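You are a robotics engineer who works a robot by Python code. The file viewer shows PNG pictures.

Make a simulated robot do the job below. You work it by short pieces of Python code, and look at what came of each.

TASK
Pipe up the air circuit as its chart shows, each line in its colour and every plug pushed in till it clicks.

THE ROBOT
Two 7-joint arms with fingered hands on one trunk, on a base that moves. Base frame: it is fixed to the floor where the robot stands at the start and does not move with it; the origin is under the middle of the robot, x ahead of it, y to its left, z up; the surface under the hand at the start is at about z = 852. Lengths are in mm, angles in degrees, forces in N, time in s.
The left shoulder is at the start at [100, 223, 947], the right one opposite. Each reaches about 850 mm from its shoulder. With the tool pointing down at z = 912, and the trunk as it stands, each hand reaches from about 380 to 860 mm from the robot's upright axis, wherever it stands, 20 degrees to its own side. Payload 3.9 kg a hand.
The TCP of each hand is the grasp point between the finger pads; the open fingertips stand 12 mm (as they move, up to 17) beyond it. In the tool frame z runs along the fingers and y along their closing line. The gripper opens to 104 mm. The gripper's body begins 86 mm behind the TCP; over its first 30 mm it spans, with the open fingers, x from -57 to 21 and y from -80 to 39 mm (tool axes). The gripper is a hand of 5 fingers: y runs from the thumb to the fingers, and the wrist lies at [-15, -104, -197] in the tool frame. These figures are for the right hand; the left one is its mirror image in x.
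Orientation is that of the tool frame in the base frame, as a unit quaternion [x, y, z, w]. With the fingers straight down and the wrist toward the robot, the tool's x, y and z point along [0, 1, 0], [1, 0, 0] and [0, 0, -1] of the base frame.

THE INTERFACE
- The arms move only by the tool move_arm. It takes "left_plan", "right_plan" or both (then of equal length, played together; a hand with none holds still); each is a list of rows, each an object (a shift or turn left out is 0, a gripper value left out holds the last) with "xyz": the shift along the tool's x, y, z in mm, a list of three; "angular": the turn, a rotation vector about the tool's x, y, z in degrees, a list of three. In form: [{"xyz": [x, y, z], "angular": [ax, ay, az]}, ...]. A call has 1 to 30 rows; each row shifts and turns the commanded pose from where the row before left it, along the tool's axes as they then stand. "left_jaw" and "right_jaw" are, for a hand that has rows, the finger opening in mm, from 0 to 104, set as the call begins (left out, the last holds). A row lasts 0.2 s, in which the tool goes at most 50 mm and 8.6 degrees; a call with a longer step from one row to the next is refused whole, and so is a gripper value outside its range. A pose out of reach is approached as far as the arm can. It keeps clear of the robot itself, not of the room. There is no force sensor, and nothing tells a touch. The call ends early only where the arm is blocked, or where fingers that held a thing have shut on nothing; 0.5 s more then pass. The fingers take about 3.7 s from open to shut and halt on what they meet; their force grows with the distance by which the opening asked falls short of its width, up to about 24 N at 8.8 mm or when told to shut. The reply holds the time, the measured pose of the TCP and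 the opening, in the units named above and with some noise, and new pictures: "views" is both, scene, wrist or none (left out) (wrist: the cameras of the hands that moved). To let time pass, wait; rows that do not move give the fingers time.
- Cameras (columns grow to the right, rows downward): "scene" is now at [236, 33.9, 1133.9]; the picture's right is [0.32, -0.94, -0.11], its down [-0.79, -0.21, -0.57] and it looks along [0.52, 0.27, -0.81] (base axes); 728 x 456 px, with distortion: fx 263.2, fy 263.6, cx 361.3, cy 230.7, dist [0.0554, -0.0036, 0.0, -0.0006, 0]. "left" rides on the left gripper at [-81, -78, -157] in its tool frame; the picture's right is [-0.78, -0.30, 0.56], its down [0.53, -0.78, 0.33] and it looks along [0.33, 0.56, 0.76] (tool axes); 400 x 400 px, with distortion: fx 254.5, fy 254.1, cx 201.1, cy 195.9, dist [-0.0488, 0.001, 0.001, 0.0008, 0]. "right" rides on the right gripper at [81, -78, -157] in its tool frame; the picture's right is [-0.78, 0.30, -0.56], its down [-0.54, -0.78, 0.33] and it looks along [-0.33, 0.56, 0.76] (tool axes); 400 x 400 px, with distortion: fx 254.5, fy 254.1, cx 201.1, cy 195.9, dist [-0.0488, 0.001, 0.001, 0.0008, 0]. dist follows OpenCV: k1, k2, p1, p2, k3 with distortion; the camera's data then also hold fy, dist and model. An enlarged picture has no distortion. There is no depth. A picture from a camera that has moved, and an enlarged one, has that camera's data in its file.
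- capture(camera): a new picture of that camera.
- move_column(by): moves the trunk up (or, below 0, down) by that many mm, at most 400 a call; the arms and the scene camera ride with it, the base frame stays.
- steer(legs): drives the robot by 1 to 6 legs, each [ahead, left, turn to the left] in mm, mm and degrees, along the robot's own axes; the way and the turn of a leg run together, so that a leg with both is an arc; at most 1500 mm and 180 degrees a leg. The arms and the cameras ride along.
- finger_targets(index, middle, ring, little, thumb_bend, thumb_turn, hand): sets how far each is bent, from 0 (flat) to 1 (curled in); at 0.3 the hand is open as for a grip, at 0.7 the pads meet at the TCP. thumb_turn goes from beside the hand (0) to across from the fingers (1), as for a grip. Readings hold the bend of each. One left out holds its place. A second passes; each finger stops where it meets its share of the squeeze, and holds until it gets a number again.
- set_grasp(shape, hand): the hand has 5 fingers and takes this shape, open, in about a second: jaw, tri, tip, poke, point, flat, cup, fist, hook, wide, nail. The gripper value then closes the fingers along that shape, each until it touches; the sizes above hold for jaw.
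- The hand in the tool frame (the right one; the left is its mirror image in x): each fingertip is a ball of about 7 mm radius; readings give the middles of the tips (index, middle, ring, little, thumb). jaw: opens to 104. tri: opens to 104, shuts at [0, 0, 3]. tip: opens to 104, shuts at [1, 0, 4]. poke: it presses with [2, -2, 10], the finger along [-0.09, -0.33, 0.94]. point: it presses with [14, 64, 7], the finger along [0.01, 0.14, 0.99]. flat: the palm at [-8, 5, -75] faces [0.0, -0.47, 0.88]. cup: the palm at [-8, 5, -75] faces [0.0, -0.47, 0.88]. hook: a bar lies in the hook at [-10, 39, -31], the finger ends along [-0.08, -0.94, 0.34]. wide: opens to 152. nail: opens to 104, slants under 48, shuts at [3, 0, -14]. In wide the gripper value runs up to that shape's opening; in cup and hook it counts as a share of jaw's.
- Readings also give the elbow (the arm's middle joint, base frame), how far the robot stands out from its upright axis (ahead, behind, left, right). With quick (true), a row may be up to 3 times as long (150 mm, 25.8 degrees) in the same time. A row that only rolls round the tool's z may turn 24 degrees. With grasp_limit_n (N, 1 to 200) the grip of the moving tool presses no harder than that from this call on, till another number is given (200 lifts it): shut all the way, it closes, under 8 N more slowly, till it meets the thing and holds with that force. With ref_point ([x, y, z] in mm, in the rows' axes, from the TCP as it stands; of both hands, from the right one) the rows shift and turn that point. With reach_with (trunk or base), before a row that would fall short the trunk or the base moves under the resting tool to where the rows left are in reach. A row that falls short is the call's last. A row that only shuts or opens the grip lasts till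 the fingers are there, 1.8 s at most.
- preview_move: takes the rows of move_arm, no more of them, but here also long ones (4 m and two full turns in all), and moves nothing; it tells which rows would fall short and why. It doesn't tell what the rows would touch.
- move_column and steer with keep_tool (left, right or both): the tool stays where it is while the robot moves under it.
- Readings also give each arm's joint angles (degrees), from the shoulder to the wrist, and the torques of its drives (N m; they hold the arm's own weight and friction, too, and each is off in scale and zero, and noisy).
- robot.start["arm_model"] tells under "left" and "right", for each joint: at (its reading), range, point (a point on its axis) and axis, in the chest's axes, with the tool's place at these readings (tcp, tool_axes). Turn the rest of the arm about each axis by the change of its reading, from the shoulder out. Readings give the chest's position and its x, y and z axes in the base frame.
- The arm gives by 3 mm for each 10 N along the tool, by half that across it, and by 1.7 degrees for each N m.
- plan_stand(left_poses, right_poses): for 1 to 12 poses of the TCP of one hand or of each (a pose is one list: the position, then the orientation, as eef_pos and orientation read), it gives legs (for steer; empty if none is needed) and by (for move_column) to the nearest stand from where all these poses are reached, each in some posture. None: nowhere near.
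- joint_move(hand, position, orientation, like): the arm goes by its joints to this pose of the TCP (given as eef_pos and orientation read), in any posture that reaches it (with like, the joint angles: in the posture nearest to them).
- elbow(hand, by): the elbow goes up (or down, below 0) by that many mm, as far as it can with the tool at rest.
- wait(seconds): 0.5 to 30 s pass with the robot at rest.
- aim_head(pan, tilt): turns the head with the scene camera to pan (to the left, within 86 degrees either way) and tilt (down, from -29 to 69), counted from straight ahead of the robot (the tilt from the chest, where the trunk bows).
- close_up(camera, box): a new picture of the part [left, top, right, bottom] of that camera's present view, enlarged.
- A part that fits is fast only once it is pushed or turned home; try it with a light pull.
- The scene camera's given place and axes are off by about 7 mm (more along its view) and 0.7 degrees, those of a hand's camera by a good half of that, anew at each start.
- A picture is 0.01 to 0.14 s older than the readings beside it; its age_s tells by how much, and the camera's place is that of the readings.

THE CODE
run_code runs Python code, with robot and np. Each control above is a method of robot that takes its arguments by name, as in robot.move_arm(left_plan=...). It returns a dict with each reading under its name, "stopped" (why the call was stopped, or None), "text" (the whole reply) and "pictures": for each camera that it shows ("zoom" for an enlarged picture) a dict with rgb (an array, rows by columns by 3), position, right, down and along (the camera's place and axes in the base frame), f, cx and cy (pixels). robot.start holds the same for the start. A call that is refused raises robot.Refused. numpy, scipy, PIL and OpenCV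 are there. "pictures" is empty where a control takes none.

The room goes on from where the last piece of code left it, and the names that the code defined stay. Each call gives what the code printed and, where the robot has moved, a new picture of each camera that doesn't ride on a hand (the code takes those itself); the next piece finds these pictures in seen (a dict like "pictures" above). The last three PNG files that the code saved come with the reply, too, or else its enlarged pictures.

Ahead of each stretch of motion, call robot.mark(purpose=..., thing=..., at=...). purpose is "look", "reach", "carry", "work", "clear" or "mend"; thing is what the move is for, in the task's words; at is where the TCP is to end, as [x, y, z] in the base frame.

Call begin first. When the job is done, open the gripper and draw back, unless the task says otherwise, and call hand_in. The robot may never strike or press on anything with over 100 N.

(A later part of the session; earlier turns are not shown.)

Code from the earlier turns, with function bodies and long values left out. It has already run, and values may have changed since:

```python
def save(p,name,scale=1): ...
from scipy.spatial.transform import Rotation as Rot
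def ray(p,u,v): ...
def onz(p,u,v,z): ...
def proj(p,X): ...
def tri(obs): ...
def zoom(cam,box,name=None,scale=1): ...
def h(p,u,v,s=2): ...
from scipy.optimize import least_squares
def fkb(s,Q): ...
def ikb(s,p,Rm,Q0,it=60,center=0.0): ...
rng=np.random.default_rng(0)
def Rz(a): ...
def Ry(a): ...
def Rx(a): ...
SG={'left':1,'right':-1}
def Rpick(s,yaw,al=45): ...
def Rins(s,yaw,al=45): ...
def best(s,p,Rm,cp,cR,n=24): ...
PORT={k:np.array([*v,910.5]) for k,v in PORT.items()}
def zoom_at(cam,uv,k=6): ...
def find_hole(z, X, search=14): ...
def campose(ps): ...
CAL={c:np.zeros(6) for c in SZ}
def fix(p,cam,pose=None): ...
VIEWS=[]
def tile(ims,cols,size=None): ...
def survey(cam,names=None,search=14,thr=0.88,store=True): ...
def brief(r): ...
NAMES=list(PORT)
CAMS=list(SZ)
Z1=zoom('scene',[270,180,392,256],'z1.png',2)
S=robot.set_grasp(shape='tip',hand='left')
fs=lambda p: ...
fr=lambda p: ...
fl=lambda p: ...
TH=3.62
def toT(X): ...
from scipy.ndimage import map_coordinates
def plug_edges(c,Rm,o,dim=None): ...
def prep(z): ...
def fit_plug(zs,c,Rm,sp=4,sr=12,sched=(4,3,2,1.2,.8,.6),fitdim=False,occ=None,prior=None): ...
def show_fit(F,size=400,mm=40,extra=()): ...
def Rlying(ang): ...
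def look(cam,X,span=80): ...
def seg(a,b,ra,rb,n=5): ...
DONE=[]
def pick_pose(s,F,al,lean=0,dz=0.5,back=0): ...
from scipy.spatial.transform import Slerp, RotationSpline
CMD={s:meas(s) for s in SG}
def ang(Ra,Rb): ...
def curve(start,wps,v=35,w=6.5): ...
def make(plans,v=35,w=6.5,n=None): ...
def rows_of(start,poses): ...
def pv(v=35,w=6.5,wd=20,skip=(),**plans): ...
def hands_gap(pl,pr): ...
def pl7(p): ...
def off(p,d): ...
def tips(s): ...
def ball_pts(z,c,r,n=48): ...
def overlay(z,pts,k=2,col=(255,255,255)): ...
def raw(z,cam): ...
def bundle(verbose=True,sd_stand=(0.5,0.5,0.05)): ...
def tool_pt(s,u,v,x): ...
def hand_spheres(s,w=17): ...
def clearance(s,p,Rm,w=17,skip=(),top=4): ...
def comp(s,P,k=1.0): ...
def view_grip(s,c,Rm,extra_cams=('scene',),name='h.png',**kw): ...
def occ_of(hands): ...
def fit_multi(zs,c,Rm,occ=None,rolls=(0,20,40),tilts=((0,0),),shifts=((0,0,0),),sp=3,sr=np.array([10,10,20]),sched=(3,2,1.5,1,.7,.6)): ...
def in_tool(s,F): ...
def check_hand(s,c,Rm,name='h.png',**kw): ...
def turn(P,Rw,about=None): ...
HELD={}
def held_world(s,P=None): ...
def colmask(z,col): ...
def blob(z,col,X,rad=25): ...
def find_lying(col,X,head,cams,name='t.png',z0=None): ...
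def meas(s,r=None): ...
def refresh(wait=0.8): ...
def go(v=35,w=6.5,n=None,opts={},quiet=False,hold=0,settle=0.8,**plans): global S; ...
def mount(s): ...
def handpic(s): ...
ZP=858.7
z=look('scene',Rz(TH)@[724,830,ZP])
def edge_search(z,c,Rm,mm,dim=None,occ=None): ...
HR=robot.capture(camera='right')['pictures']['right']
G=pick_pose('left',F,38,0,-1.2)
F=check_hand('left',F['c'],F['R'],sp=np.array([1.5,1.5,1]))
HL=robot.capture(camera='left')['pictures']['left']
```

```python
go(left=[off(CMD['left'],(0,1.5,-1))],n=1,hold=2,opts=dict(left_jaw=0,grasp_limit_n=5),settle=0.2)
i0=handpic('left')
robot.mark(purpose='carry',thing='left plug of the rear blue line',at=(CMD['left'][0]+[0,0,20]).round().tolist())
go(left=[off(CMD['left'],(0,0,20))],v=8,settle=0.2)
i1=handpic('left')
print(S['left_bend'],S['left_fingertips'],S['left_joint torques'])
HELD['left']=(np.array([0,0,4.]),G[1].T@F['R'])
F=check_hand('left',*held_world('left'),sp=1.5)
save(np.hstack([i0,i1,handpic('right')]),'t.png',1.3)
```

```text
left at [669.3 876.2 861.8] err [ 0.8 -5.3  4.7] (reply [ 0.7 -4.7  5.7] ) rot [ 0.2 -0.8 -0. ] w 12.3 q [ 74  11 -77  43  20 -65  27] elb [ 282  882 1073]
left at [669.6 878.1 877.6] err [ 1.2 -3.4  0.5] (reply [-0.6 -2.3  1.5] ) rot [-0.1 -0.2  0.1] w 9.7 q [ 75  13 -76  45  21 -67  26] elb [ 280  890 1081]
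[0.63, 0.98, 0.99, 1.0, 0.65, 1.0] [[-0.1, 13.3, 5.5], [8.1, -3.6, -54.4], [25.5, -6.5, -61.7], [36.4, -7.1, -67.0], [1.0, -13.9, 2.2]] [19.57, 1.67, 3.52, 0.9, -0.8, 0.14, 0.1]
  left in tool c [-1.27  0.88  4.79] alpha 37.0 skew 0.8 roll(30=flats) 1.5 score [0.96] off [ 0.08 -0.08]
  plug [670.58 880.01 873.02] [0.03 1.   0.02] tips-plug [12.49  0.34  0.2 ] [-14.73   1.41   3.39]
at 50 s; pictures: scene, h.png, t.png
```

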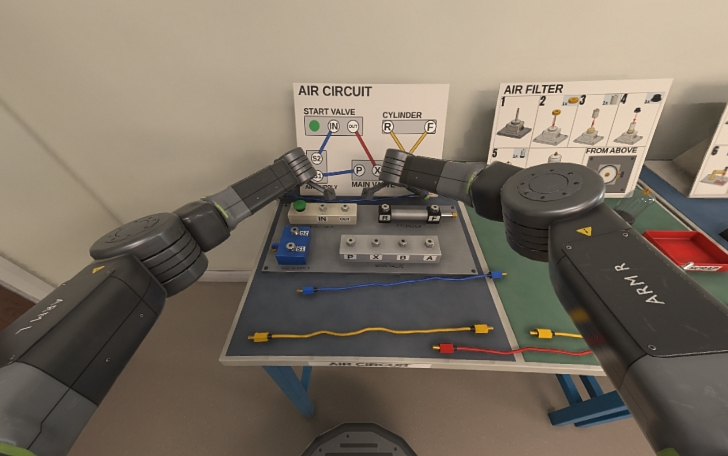

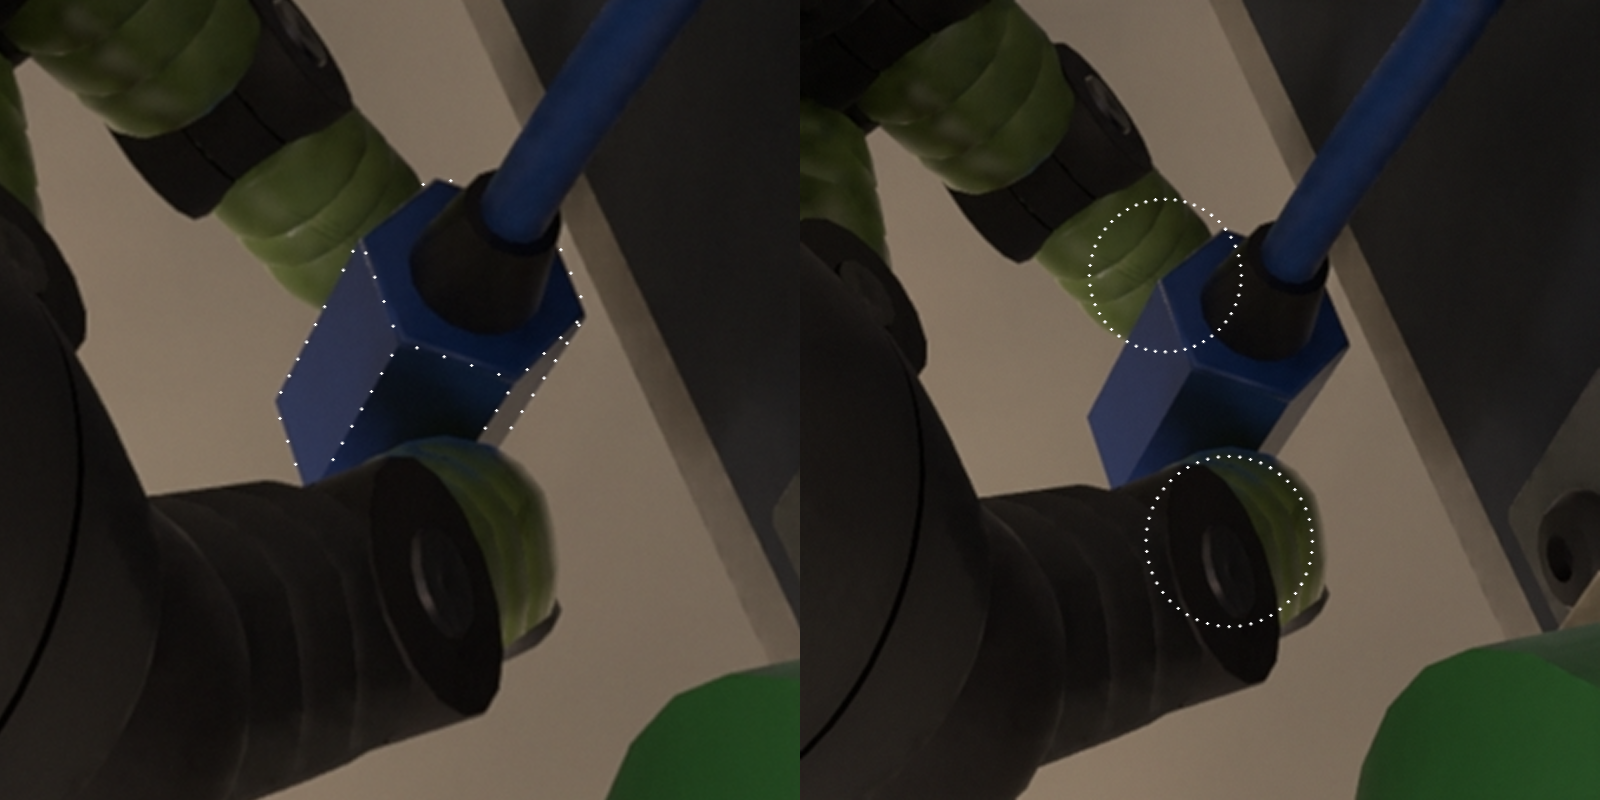

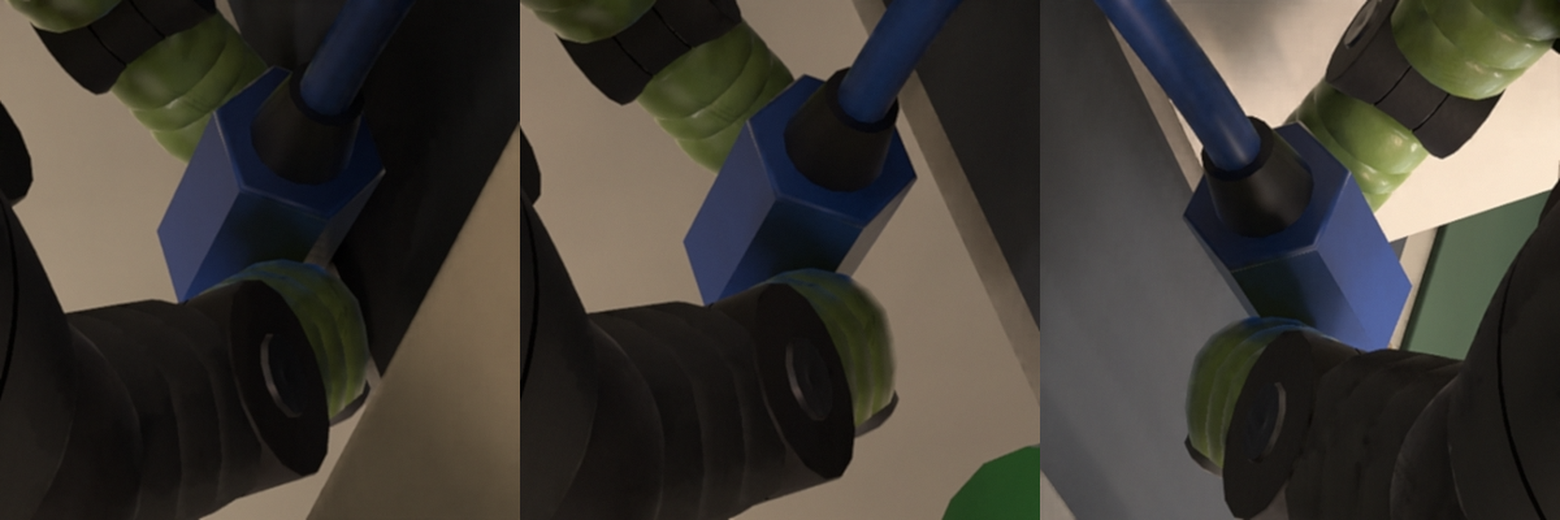

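```python
HELD['left']=in_tool('left',F); HELD['right']=(np.array([1,1.5,4.6]),HELD['right'][1])
def ins_pose(s,k,yaw,gap,dxy=(0,0)):
    # plug upright over port k, tip 'gap' mm above the port's top
    c,Rp=HELD[s]; a=Rp[:,2]; al=np.degrees(np.arctan2(a[2],SG[s]*a[0])); Rm=Rins(s,TH+yaw,al)
    aw=Rm@a; ax=np.cross(aw,[0,0,-1.]); Rm=Rot.from_rotvec(ax/max(np.linalg.norm(ax),1e-9)*np.arcsin(np.linalg.norm(ax))).as_matrix()@Rm
    return PORT[k]+[dxy[0],dxy[1],gap+25]-Rm@c,Rm
def body_spheres(s,P,elb=None):
    A,nm=hand_spheres(s,15); C=np.c_[A[:,:3]@P[1].T+P[0],A[:,3]]; wr=P[0]+P[1]@[15*SG[s],-135,-241]
    if elb is None:
        b=[x for x in best(s,*P,np.array(S['chest position']),np.array(S['chest axes']).T,n=8) if x]
        if not b: return C,nm
        elb=np.array(b[0][2])
    return np.vstack([C,seg(wr,elb,45,55,8)]),nm+['forearm']*8
def los(o,X,C,nm):
    D=o-X; L=np.linalg.norm(D); D=D/L; w=C[:,:3]-X; t=np.clip(w@D,0,L-45); d=np.linalg.norm(w-t[:,None]*D,axis=1)-C[:,3]; i=d.argmin(); return round(float(d[i]),1),nm[i]
def scan(s,k,yaws):
    o=fs(robot.capture(camera='scene')['pictures']['scene'])['position']
    for yaw in yaws:
        P=ins_pose(s,k,yaw,-13); Pv=ins_pose(s,k,yaw,2); b=best(s,*P,np.array(S['chest position']),np.array(S['chest axes']).T,n=10)
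        print(s,k,yaw,'clear',clearance(s,*P,17,skip=[k],top=2),'los',los(o,PORT[k]+[0,0,3],*body_spheres(s,Pv)),'ik',[x and x[0] for x in b])
scan('left','S2',(-30,-20,-10,0,10,25,45)); scan('right','IN',(-60,-45,-30,0,15,25,35,45))
```

```text
left in tool c [-1.27  0.88  4.79] alpha 37.0 skew 0.8 roll(30=flats) 1.5 score [0.96] off [ 0.08 -0.08]
left S2 -30 clear [('ring/button', 16.0), ('index/supply', 16.2)] los (10.5, 'thumb') ik [None, 17]
left S2 -20 clear [('index/supply', 16.2), ('thumb/supply', 16.6)] los (8.2, 'thumb') ik [55, 11]
left S2 -10 clear [('index/supply', 16.2), ('thumb/supply', 16.6)] los (5.8, 'thumb') ik [58, 23]
left S2 0 clear [('index/supply', 16.2), ('thumb/supply', 16.6)] los (3.4, 'thumb') ik [49, 5]
left S2 10 clear [('index/supply', 16.2), ('thumb/supply', 16.6)] los (1.2, 'thumb') ik [41, 41]
left S2 25 clear [('little/pipe', 13.6), ('index/supply', 16.2)] los (-1.0, 'thumb') ik [32, None]
left S2 45 clear [('little/pipe', 12.9), ('index/supply', 16.2)] los (-2.7, 'thumb') ik [26, None]
right IN -60 clear [('index/start', 15.9), ('ring/start', 17.1)] los (-18.7, 'forearm') ik [15, 15]
right IN -45 clear [('ring/OUT', 7.3), ('little/start', 13.5)] los (-23.2, 'wrist') ik [16, 26]
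right IN -30 clear [('little/OUT', 4.5), ('ring/OUT', 4.9)] los (-2.7, 'thumb') ik [9, 34]
right IN 0 clear [('little/OUT', -0.9), ('ring/OUT', 5.7)] los (1.1, 'thumb') ik [39, 33]
right IN 15 clear [('little/OUT', 2.5), ('ring/OUT', 7.6)] los (1.5, 'thumb') ik [18, 35]
right IN 25 clear [('little/OUT', 11.0), ('little/start', 11.8)] los (3.1, 'thumb') ik [12, 26]
right IN 35 clear [('little/start', 15.3), ('index/start', 15.9)] los (5.2, 'thumb') ik [None, None]
right IN 45 clear [('index/start', 15.9), ('thumb/start', 17.3)] los (7.6, 'thumb') ik [None, None]
at 50 s; pictures: none, as the robot has not moved
```

```python
def mid_pose(s,Pa,Pb,t,Tpos):
    return Rz(TH)@np.array(Tpos,float),Slerp([0,1],Rot.from_matrix([Pa[1],Pb[1]]))(t).as_matrix()
YAW={'left':-10,'right':23}
EL=ins_pose('left','S2',YAW['left'],14); ER=ins_pose('right','IN',YAW['right'],14)
print(toT(CMD['left'][0]),toT(CMD['right'][0]),toT(EL[0]),toT(ER[0]))
WL=[mid_pose('left',CMD['left'],EL,.15,(715,829,950)),mid_pose('left',CMD['left'],EL,.6,(635,810,1000)),mid_pose('left',CMD['left'],EL,.95,(560,762,990)),EL]
WR=[mid_pose('right',CMD['right'],ER,.15,(712,413,950)),mid_pose('right',CMD['right'],ER,.6,(650,470,1000)),mid_pose('right',CMD['right'],ER,.95,(638,660,995)),ER]
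pv(left=WL,right=WR,v=28,w=5.5,wd=15,skip=['S2','IN'])
def chords(plans,**kw):
    M=make(plans,**kw); o=[]
    n=len(list(M.values())[0])
    for i in range(n):
        E=[held_world(s,M[s][i] if s in M else CMD[s]) for s in ('left','right')]
        b=[c-20*R_[:,2] for c,R_ in E]; d=b[1]-b[0]; L=np.linalg.norm(d)
        o.append((round(L),round(np.degrees(np.arccos(-E[0][1][:,2]@d/L))),round(np.degrees(np.arccos(E[1][1][:,2]@d/L)))))
    print(o)
chords(dict(left=WL,right=WR),v=28,w=5.5)
```

```text
[722.77 837.53 877.12] [719.84 409.41 886.79] [551.64 757.68 948.83] [640.34 691.46 949.03]
21 rows: every row is in reach
left fingertips at the last pose, as now bent (base frame): [[514.0, 783.0, 947.0], [504.0, 837.0, 976.0], [503.0, 853.0, 968.0], [503.0, 864.0, 962.0], [487.0, 788.0, 949.0]]
right fingertips at the last pose, as now bent (base frame): [[604.0, 739.0, 947.0], [617.0, 684.0, 977.0], [622.0, 669.0, 970.0], [626.0, 658.0, 963.0], [581.0, 726.0, 948.0]]
  left [('thumb/board', (24.9, 0)), ('index/table', (25.9, 0)), ('thumb/table', (26.0, 0)), ('index/chart', (26.8, 0)), ('thumb/S1', (39.9, 20))]
  right [('index/chart', (14.9, 0)), ('mid/chart', (24.5, 0)), ('thumb/board', (27.3, 0)), ('thumb/cyl', (27.5, 0)), ('little/OUT', (30.1, 20))]
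  hands apart (62, 'cam', 'cam')
[(391, 5, 8), (388, 6, 11), (383, 8, 15), (377, 13, 19), (371, 18, 24), (364, 22, 30), (356, 27, 35), (347, 32, 40), (337, 37, 45), (326, 43, 50), (314, 48, 55), (293, 53, 60), (263, 58, 64), (230, 64, 68), (198, 69, 72), (167, 74, 76), (140, 79, 81), (120, 83, 87), (110, 89, 88), (106, 90, 89), (105, 90, 90)]
at 50 s; pictures: scene
```

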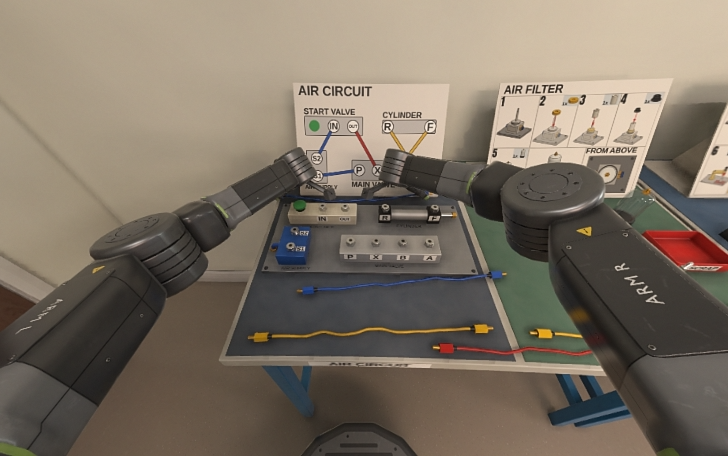

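```python
robot.mark(purpose='carry',thing='blue line to S2 and IN',at=ER[0].round().tolist())
go(left=WL,right=WR,v=28,w=5.5,opts=dict(grasp_limit_n=13,left_jaw=0,right_jaw=0),settle=0.4)
HL=robot.capture(camera='left')['pictures']['left']; HR=robot.capture(camera='right')['pictures']['right']
save(np.vstack([np.hstack([HL['rgb'],HR['rgb']]),np.hstack([handpic('left'),handpic('right')])]),'h.png',1.5)
z=look('scene',(PORT['S2']+PORT['IN'])/2+[0,0,20],120); save(z,'z1.png',2)
```

```text
left at [503.2 788.4 950.4] err [ 0.5 -2.6  1.6] (reply [-1.1 -1.1  2.3] ) rot [-0.2 -0.3  0.2] w 8.5 q [ 42  43 -32  89  92 -55  24] elb [ 129 1042  994]
right at [595.3 730.4 951.7] err [-0.1 -0.1  2.7] (reply [-0.7 -0.6  0.8] ) rot [-0.  -0.2 -0.1] w 5.5 q [  74    7  -69   43  -70   46 -170] elb [ 326  373 1080]
at 56 s; pictures: scene, h.png, z1.png
```

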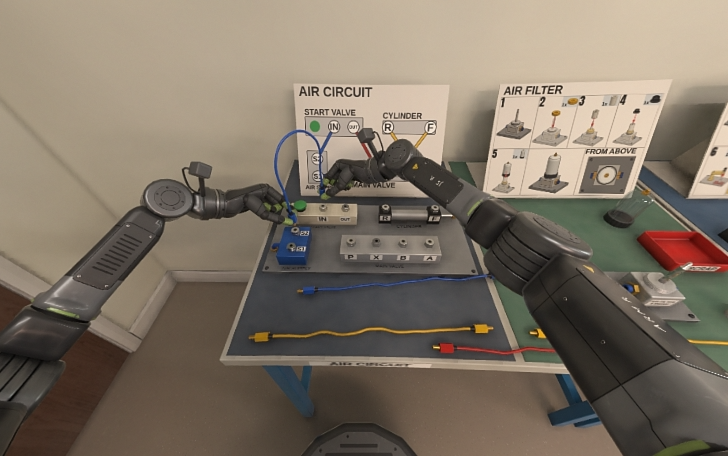

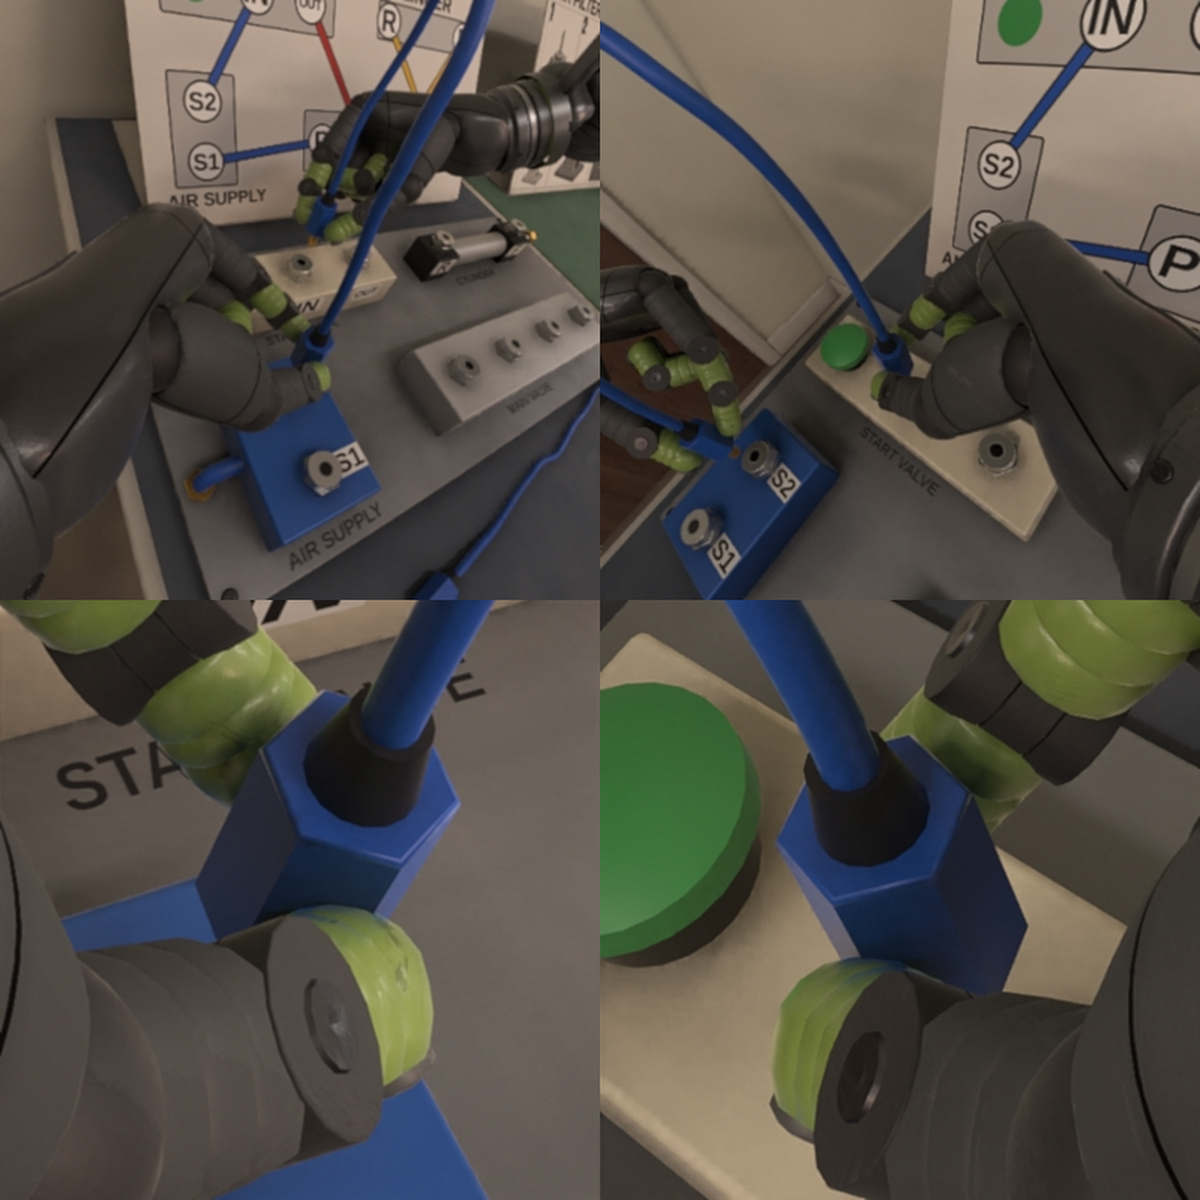

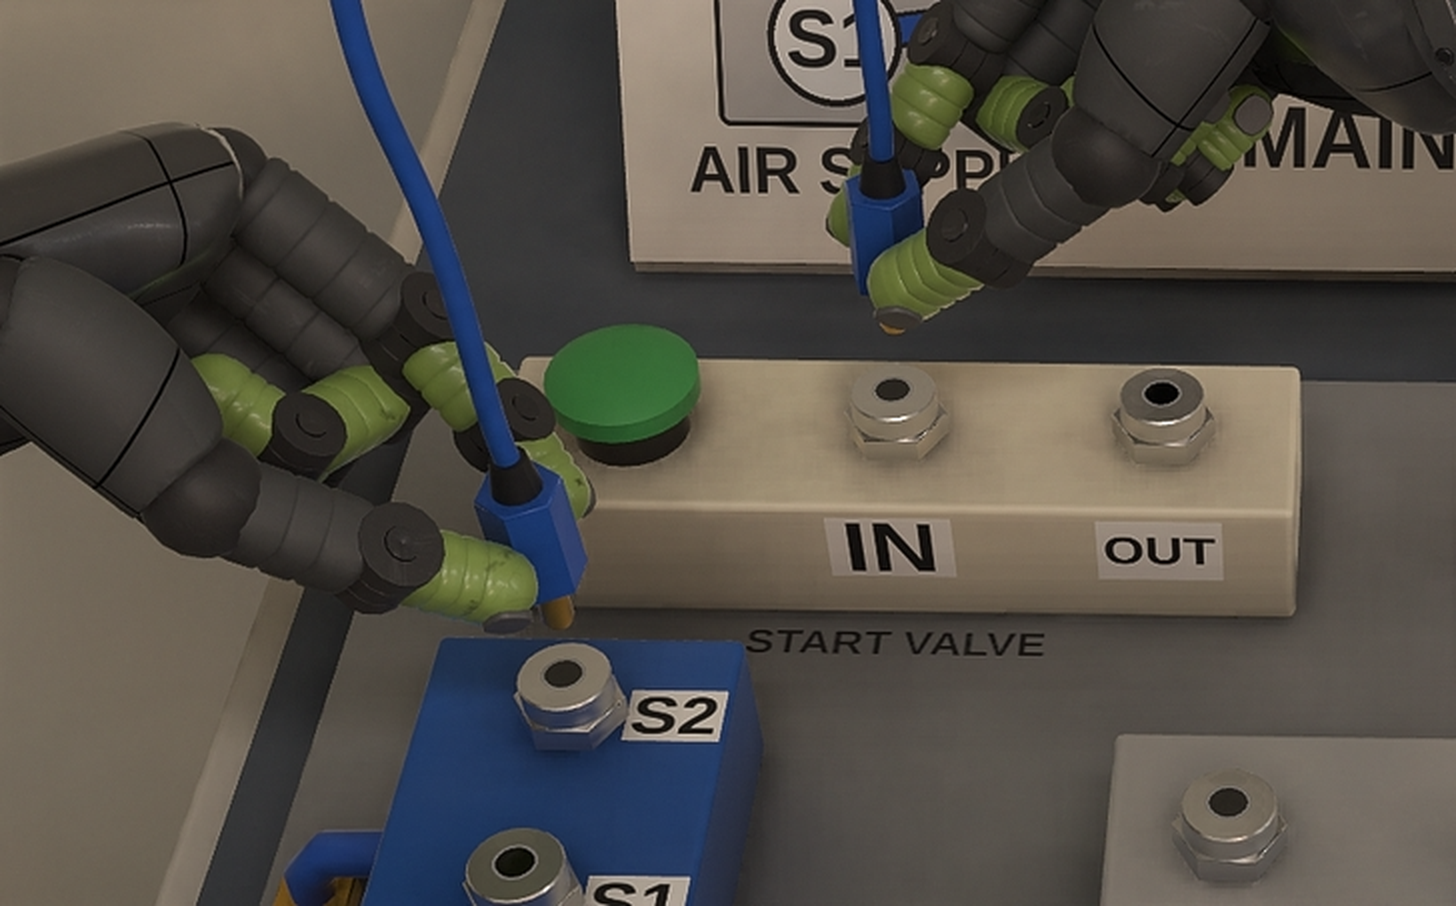

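```python
def localize(cam,store=False):
    v,ims=survey(cam,names=[k for k in NAMES if k not in DONE],search=5,thr=0.92,store=False); pos,Rm=v['pose']
    def pose(d):
        c=CAL[cam]+d; return pos+Rm@c[:3],Rm@Rot.from_rotvec(np.radians(c[3:])).as_matrix()
    if not v['obs']: return pose(np.zeros(6)),{},ims
    P=np.array([PORT[k] for k in v['obs']]); U=np.array(list(v['obs'].values()))
    def e(d):
        p,R_=pose(d); C=(P-p)@R_; return (C[:,:2]-U*C[:,2:])
    r=least_squares(lambda d:np.r_[e(d).ravel()/.15,d/[.8,.8,.8,.15,.15,.15]],np.zeros(6),loss='soft_l1',f_scale=2)
    res={k:round(float(np.linalg.norm(x)),2) for k,x in zip(v['obs'],e(r.x))}
    if store:
        v['obs']={k:u for k,u in v['obs'].items() if res[k]<.6}
        if v['obs']: VIEWS.append(v)
    return pose(r.x),res,ims
LOC={}
def localize_all(store=False,verbose=True):
    for c in CAMS:
        LOC[c],res,_=localize(c,store)
        if verbose: print(' ',c,res)
def lookL(cam,X,span=80):
    z=look(cam,X,span)
    if z is not None: p,R_=LOC[cam]; z.update(position=p,right=R_[:,0],down=R_[:,1],along=R_[:,2]); z['cam']=cam
    return z
def occ_all():
    o=[occ_of(SG)]
    for s in SG:
        p,R_=meas(s); o.append(np.array(seg(p+R_@[15*SG[s],-135,-241],S[s+'_elbow'],42,50,8)))
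    return np.vstack(o)
def measure(s,k,init=None,cams=CAMS,size=400,wide=True):
    c,Rm=init or held_world(s); zs=[z for z in (lookL(cam,c+Rm[:,2]*10) for cam in cams) if z is not None]
    F=fit_multi(zs,c,Rm,occ_all(),rolls=(0,-12,12) if wide else (0,),shifts=((0,0,0),),sp=2.5,sr=np.array([6,6,15]),sched=(3,2,1.5,1,.7,.6) if wide else (2,1.2,.8,.6))
    d=F['tip']-PORT[k]; F['d']=d; print(s,k,'tip-port',d.round(2),'tilt',np.degrees(F['a'][:2]).round(1),'n',[int(e['vis'].sum()) for e in F['E']]); F['held']=in_tool(s,F)
    F['ims']=show_fit(F,size,32,extra=[PORT[k]])
    while len(F['ims'])<3: F['ims'].append(np.zeros_like(F['ims'][0]))
    return F
localize_all(store=True); bundle(); localize_all(verbose=False)
FL=measure('left','S2',size=500); FR=measure('right','IN',size=500)
save(tile(FL['ims']+FR['ims'],3),'t.png')
```

```text
scene {'S1': 0.05, 'S2': 0.06, 'IN': 0.03, 'OUT': 0.03, 'P': 0.04, 'X': 0.0, 'B': 0.03, 'A': 0.07, 'R': 0.08, 'F': 0.03}
  left {'S1': 0.04, 'IN': 0.07, 'P': 0.06, 'X': 0.11, 'B': 0.04, 'A': 0.18, 'R': 0.04, 'F': 0.06}
  right {'S1': 0.04, 'S2': 0.02, 'OUT': 0.03}
{'S1': [452.9, 783.0, 908.6], 'F': [613.4, 437.0, 908.6]} sd [0.35 0.32] 0.38594333345965165
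scene [ 6.28 -2.46  3.32  0.32  0.05 -0.12] [0.67 0.52 0.42 0.04 0.06 0.04]
left [ 2.83  6.43  0.27 -0.07 -0.51  0.32] [0.41 0.43 0.42 0.07 0.07 0.07]
right [ 1.06  1.72 -5.36  0.25 -0.04  0.08] [0.53 0.45 0.35 0.08 0.09 0.07]
stands [0.41 0.44 0.02 0.   0.   0.  ] cost 42.2 186 ft [ 0.65 -0.68  0.64  0.18 -0.06 -0.54  0.59  0.15]
[('s', 10, 0.17), ('l', 6, 0.38), ('r', 8, 0.72), ('s', 2, 0.47), ('s', 10, 0.16), ('r', 8, 0.17), ('s', 10, 0.22), ('l', 1, 1.41), ('r', 1, 0.71), ('s', 10, 0.18), ('l', 8, 0.74), ('r', 3, 1.17)]
left S2 tip-port [-1.62 -3.36 17.66] tilt [ 0.9 -3. ] n [55, 42, 68]
  left in tool c [-3.33 -1.92  3.15] alpha 39.7 skew 1.7 roll(30=flats) 3.4 score [0.9, 0.86, 0.88] off [-0.02  0.03  0.02 -0.07 -0.14  0.01]
right IN tip-port [ 1.23 -2.75 17.4 ] tilt [ 1.2 -2.6] n [47, 58, 46]
  right in tool c [1.03 1.12 2.47] alpha 34.9 skew 2.4 roll(30=flats) 56.3 score [0.57, 0.56, 0.42] off [-0.01  0.08  0.08 -0.02  0.04 -0.1 ]
at 56 s; pictures: t.png
```

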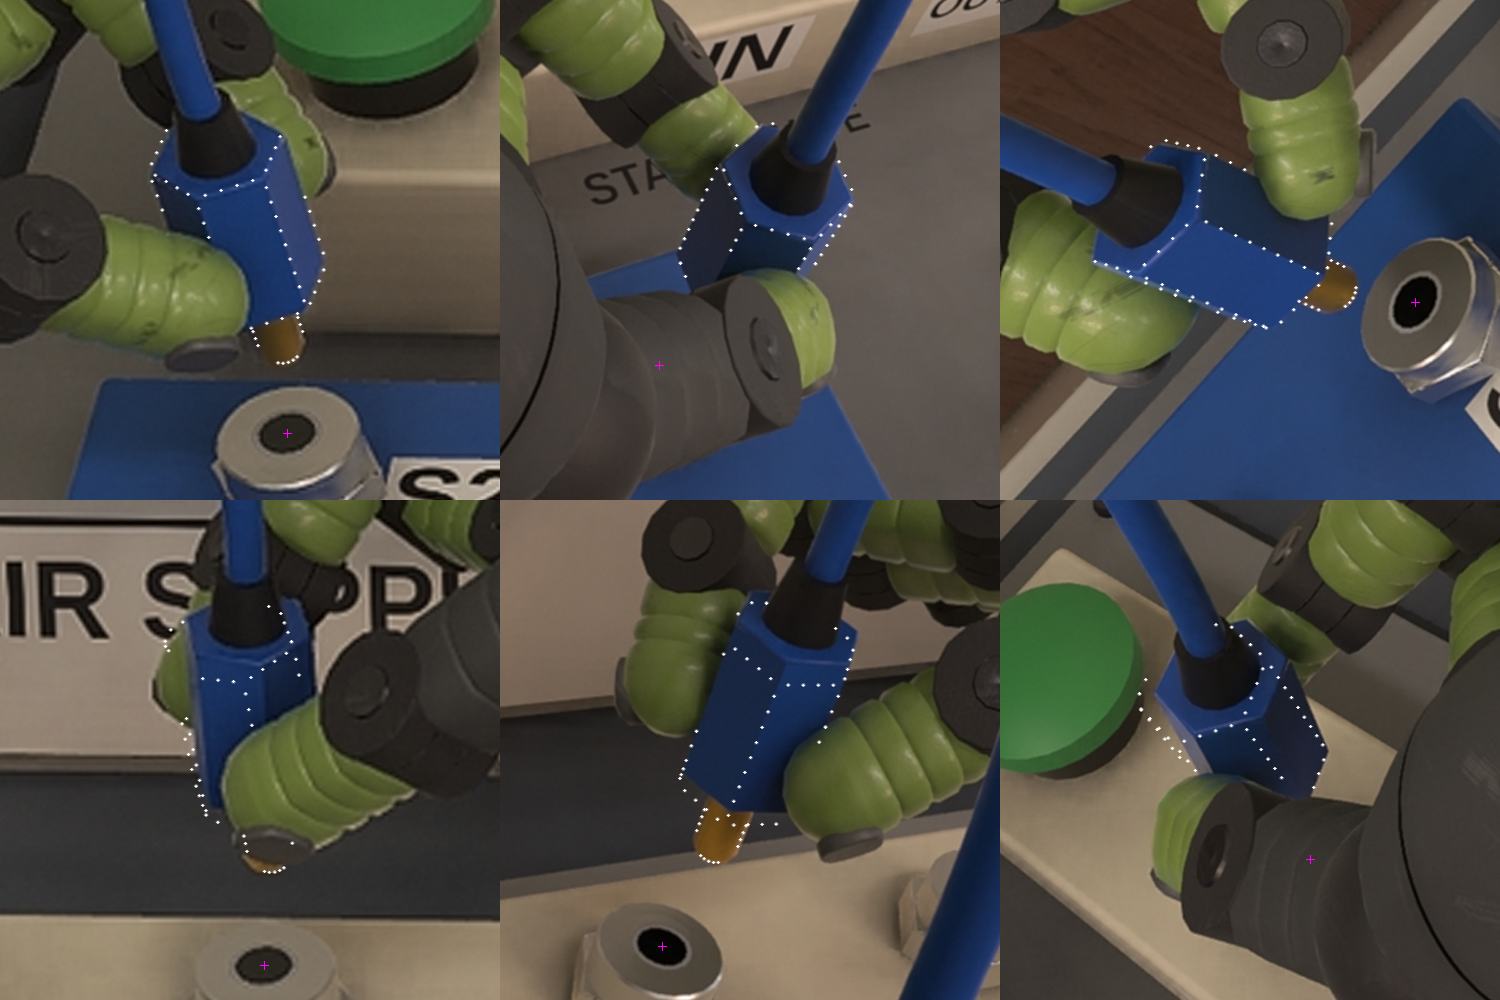

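```python
def fscore(F): return sum(e['g0'][e['vis']].sum() for e in F['E'])/(10+sum(e['vis'].sum() for e in F['E']))
def measure(s,k,init=None,cams=CAMS,size=500,good=.8,update=True):
    c,Rm=init or held_world(s,CMD[s]); zs=[z for z in (lookL(cam,c+Rm[:,2]*10) for cam in cams) if z is not None]; occ=occ_all(); Fs=[]
    starts=[((0,0,0),0),((0,0,-3),0),((0,0,3),0),((0,0,0),15),((0,0,0),-15)]+[(rng.normal(0,2.5,3),rng.normal(0,14)) for i in range(10)]
    for i,(d,r) in enumerate(starts):
        Fs.append(fit_plug(zs,c+Rm@np.array(d,float),Rm@Rz(r),sp=3,sr=np.array([7,7,15]),occ=occ,sched=(3,2,1.5,1,.7,.6)))
        if i>=2 and max(map(fscore,Fs))>good: break
    F=max(Fs,key=fscore); d=F['tip']-PORT[k]; F['d']=d; p,R_=CMD[s]; hd=(R_.T@(F['c']-p),R_.T@F['R']); a=hd[1][:,2]; yl=hd[1][1]
    print(s,k,'tip-port',d.round(2),'tilt',np.degrees(F['a'][:2]).round(1),'| held',hd[0].round(1),'al',np.degrees(np.arctan2(a[2],SG[s]*a[0])).round(1),'skew',np.degrees(np.arcsin(a[1])).round(1),'roll',((np.degrees(np.arctan2(yl[1],yl[0]))+30)%60-30).round(1),'| n',[int(e['vis'].sum()) for e in F['E']],F['score'],'off',np.abs(F['off']).max().round(2))
    if update: HELD[s]=hd
    F['ims']=show_fit(F,size,32,extra=[PORT[k]])
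    while len(F['ims'])<3: F['ims'].append(np.zeros_like(F['ims'][0]))
    return F
FL=measure('left','S2',init=(FL['c'],FL['R'])); FR=measure('right','IN',init=(FR['c'],FR['R']))
save(tile(FL['ims']+FR['ims'],3),'t.png')
```

```text
left S2 tip-port [-1.69 -3.13 17.77] tilt [ 0.9 -2.6] | held [-6.2 -1.3  4.1] al 39.5 skew 2.0 roll 4.1 | n [56, 42, 68] [0.89, 0.88, 0.9] off 0.1
right IN tip-port [ 0.4  -2.18 17.83] tilt [-3.5  1.3] | held [ 2.5  1.5 -0.7] al 40.5 skew 0.0 roll -4.1 | n [51, 62, 43] [0.85, 0.79, 0.86] off 0.2
at 56 s; pictures: t.png
```

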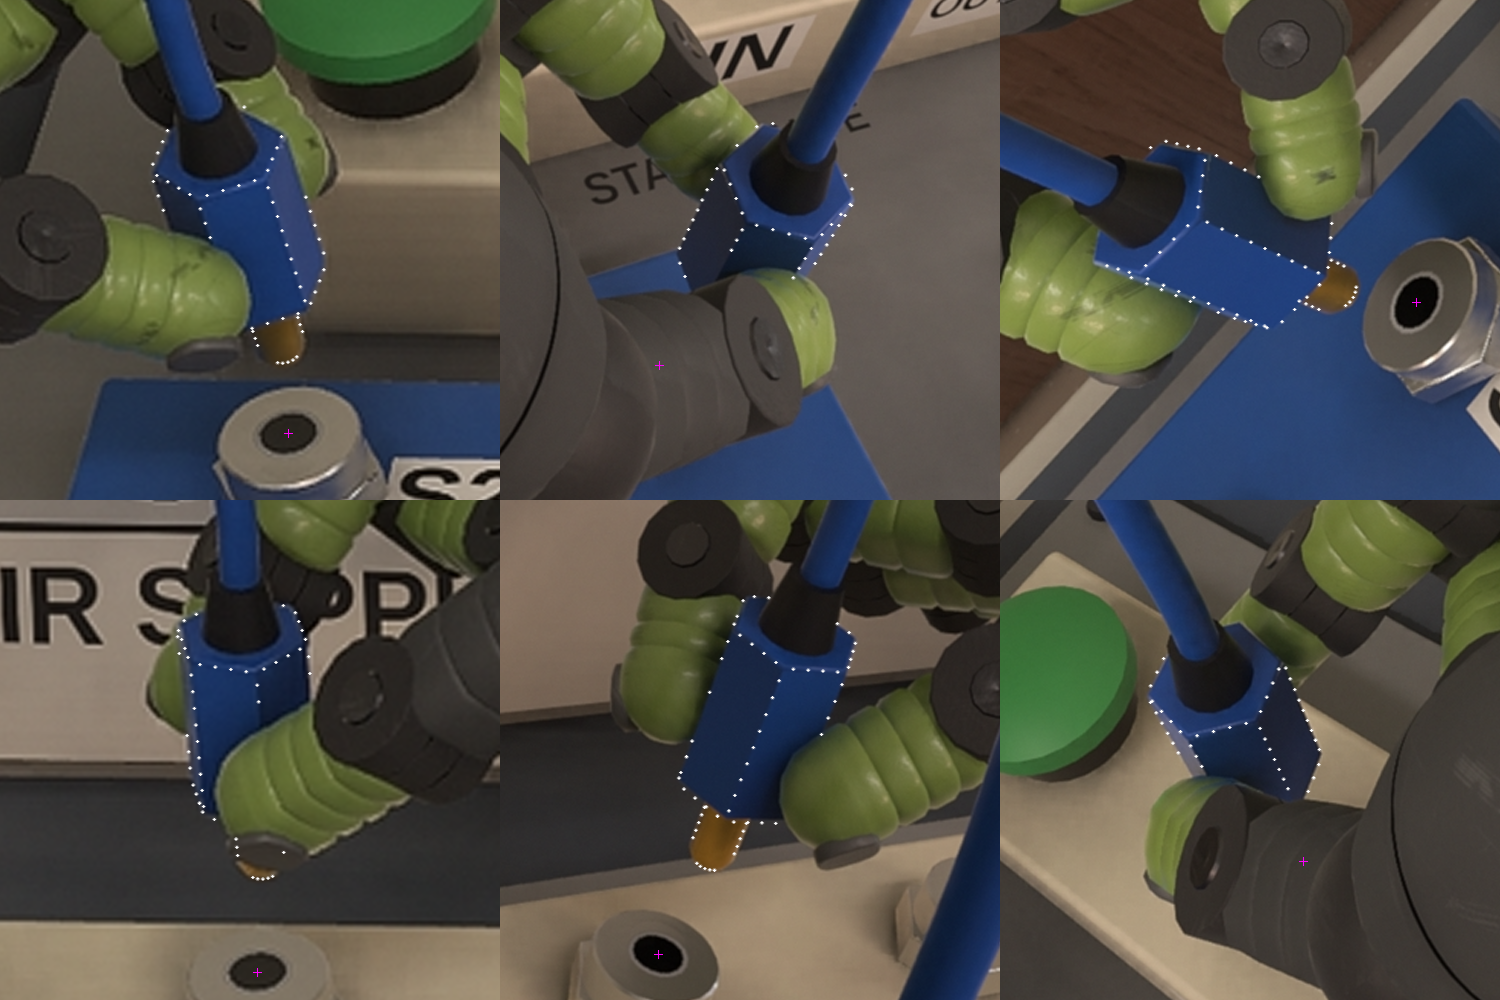

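```python
YAW['right']=20
print(clearance('right',*ins_pose('right','IN',20,-11),17,skip=['IN']))
go(left=[ins_pose('left','S2',YAW['left'],2.5)],right=[ins_pose('right','IN',YAW['right'],2.5)],n=4,settle=0.4)
localize_all(verbose=False)
FL=measure('left','S2'); FR=measure('right','IN')
save(tile(FL['ims']+FR['ims'],3),'t.png')
print(S['left_joint torques'],S['right_joint torques'])
```

```text
[('little/OUT', 6.0), ('ring/OUT', 10.5), ('little/start', 12.7), ('index/start', 14.7)]
left at [504.3 791.2 936. ] err [-0.5 -1.9  2.2] (reply [-1.7 -2.2  1.3] ) rot [-0.5  0.1 -0.1] w 8.5 q [ 43  42 -33  87  90 -56  23] elb [ 132 1037  994]
right at [593.6 732.2 935.1] err [ 0.  -1.1  1.4] (reply [ 0.1 -1.1  1.1] ) rot [ 0.  -0.1  0.1] w 5.5 q [  73   10  -72   50  -75   39 -164] elb [ 325  355 1070]
left S2 tip-port [-0.8  -0.76  1.94] tilt [-0.6  0.1] | held [-6.3 -1.7  5.1] al 39.5 skew 1.5 roll 3.5 | n [56, 43, 66] [0.9, 0.86, 0.79] off 0.17
right IN tip-port [-0.66 -0.65  2.06] tilt [-0.5  0.3] | held [ 1.8  0.8 -0.9] al 41.0 skew -0.3 roll -5.3 | n [53, 60, 43] [0.91, 0.82, 0.9] off 0.22
[13.18, 6.32, 5.28, 3.37, 0.42, 0.78, 0.12] [19.31, -1.89, 5.65, 2.3, 0.37, -0.64, -0.04]
at 57 s; pictures: scene, t.png
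```

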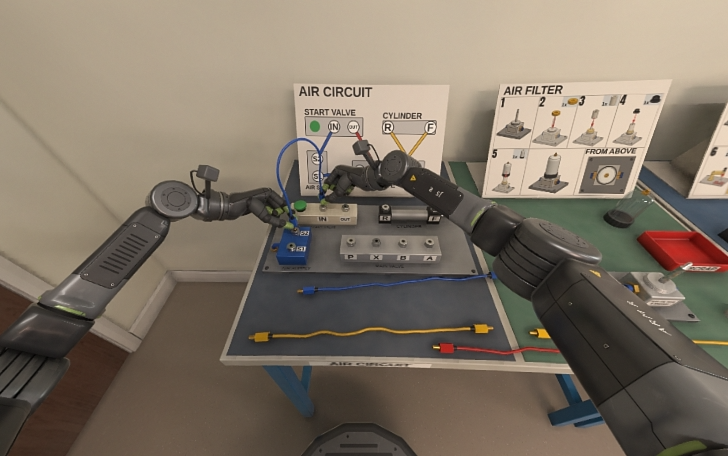

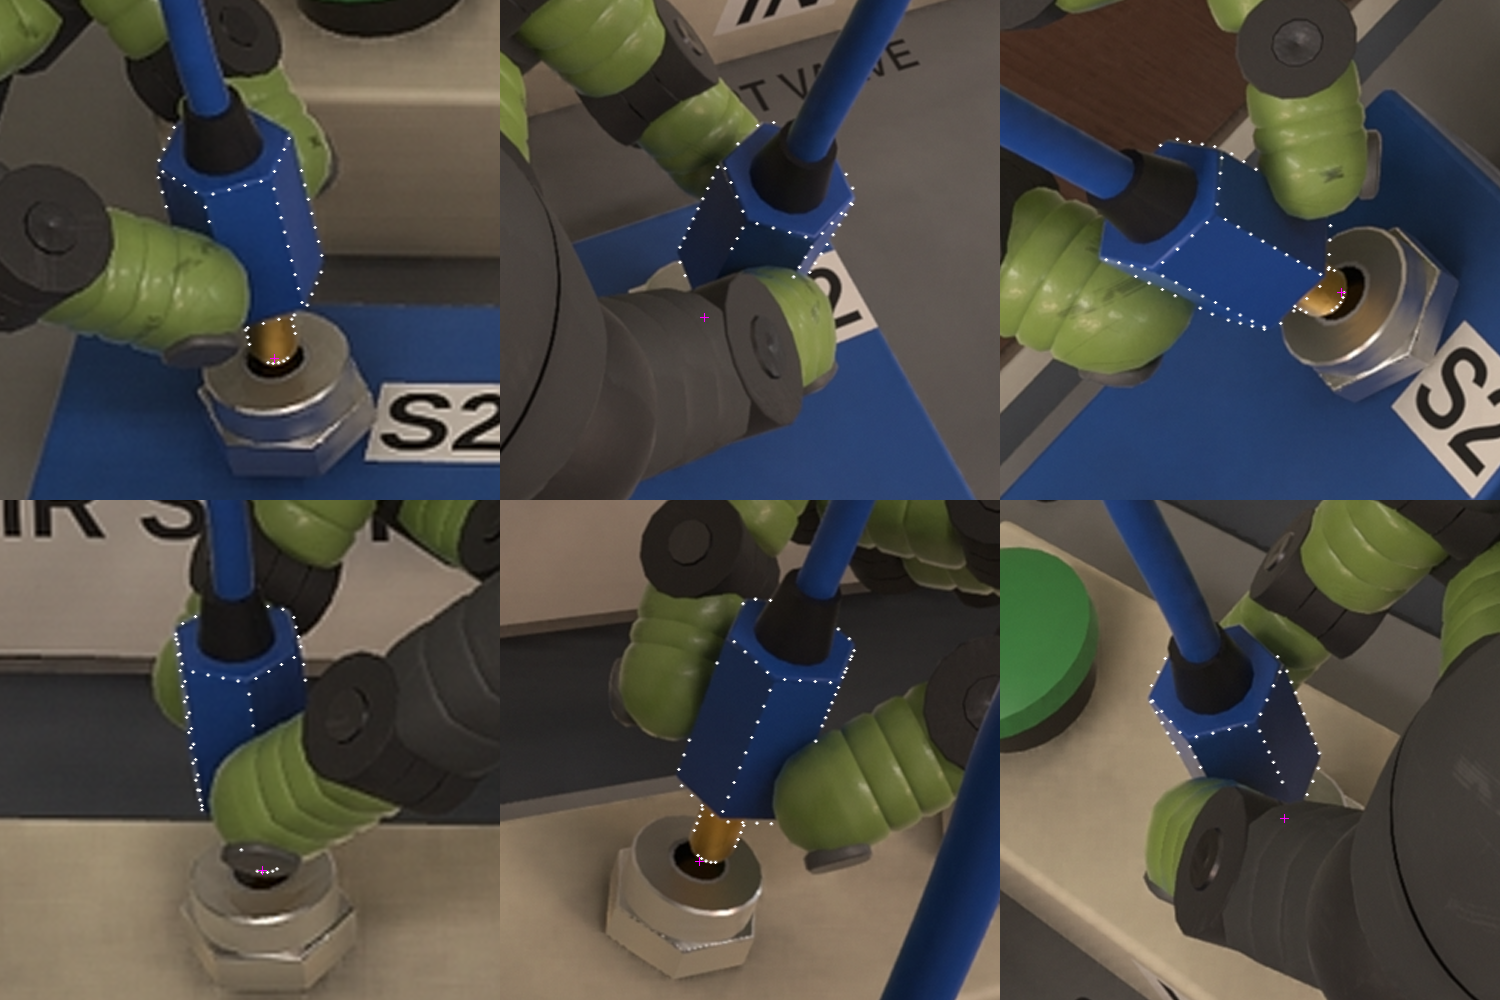

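```python
robot.mark(purpose='work',thing='blue plugs into S2 and IN',at=ins_pose('left','S2',YAW['left'],-13)[0].round().tolist())
go(left=[ins_pose('left','S2',YAW['left'],g) for g in (1,-6)],right=[ins_pose('right','IN',YAW['right'],g) for g in (1,-6)],n=5,settle=0.3)
localize_all(verbose=False)
FL=measure('left','S2'); FR=measure('right','IN')
save(tile(FL['ims']+FR['ims'],3),'t.png')
print(S['left_joint torques'],S['right_joint torques'])
```

```text
left at [505.  792.1 929. ] err [-0.3 -1.8  3.1] (reply [-1.5 -1.2  3.2] ) rot [-0.5  0.1  0. ] w 8.6 q [ 42  42 -33  86  90 -56  22] elb [ 130 1039  992]
right at [594.8 734.4 928.3] err [0.8 0.3 2.6] (reply [0.  0.6 2.3] ) rot [ 0.  -0.1  0.1] w 7.4 q [  72    9  -72   48  -75   38 -165] elb [ 321  361 1068]
left S2 tip-port [ 0.1   0.28 -3.89] tilt [-1.  -0.4] | held [-7.6 -1.2  3.3] al 40.0 skew 0.5 roll 7.7 | n [54, 45, 58] [0.89, 0.87, 0.8] off 0.2
right IN tip-port [-0.22  0.24 -4.11] tilt [-3.1 -1.3] | held [ 3.4  2.1 -1.8] al 41.0 skew -3.7 roll -13.0 | n [37, 55, 45] [0.89, 0.79, 0.9] off 0.19
[12.28, 6.34, 4.04, 2.62, 0.14, 0.29, -0.03] [17.87, -0.87, 4.27, 2.35, 0.15, -0.39, -0.01]
at 59 s; pictures: scene, t.png
```

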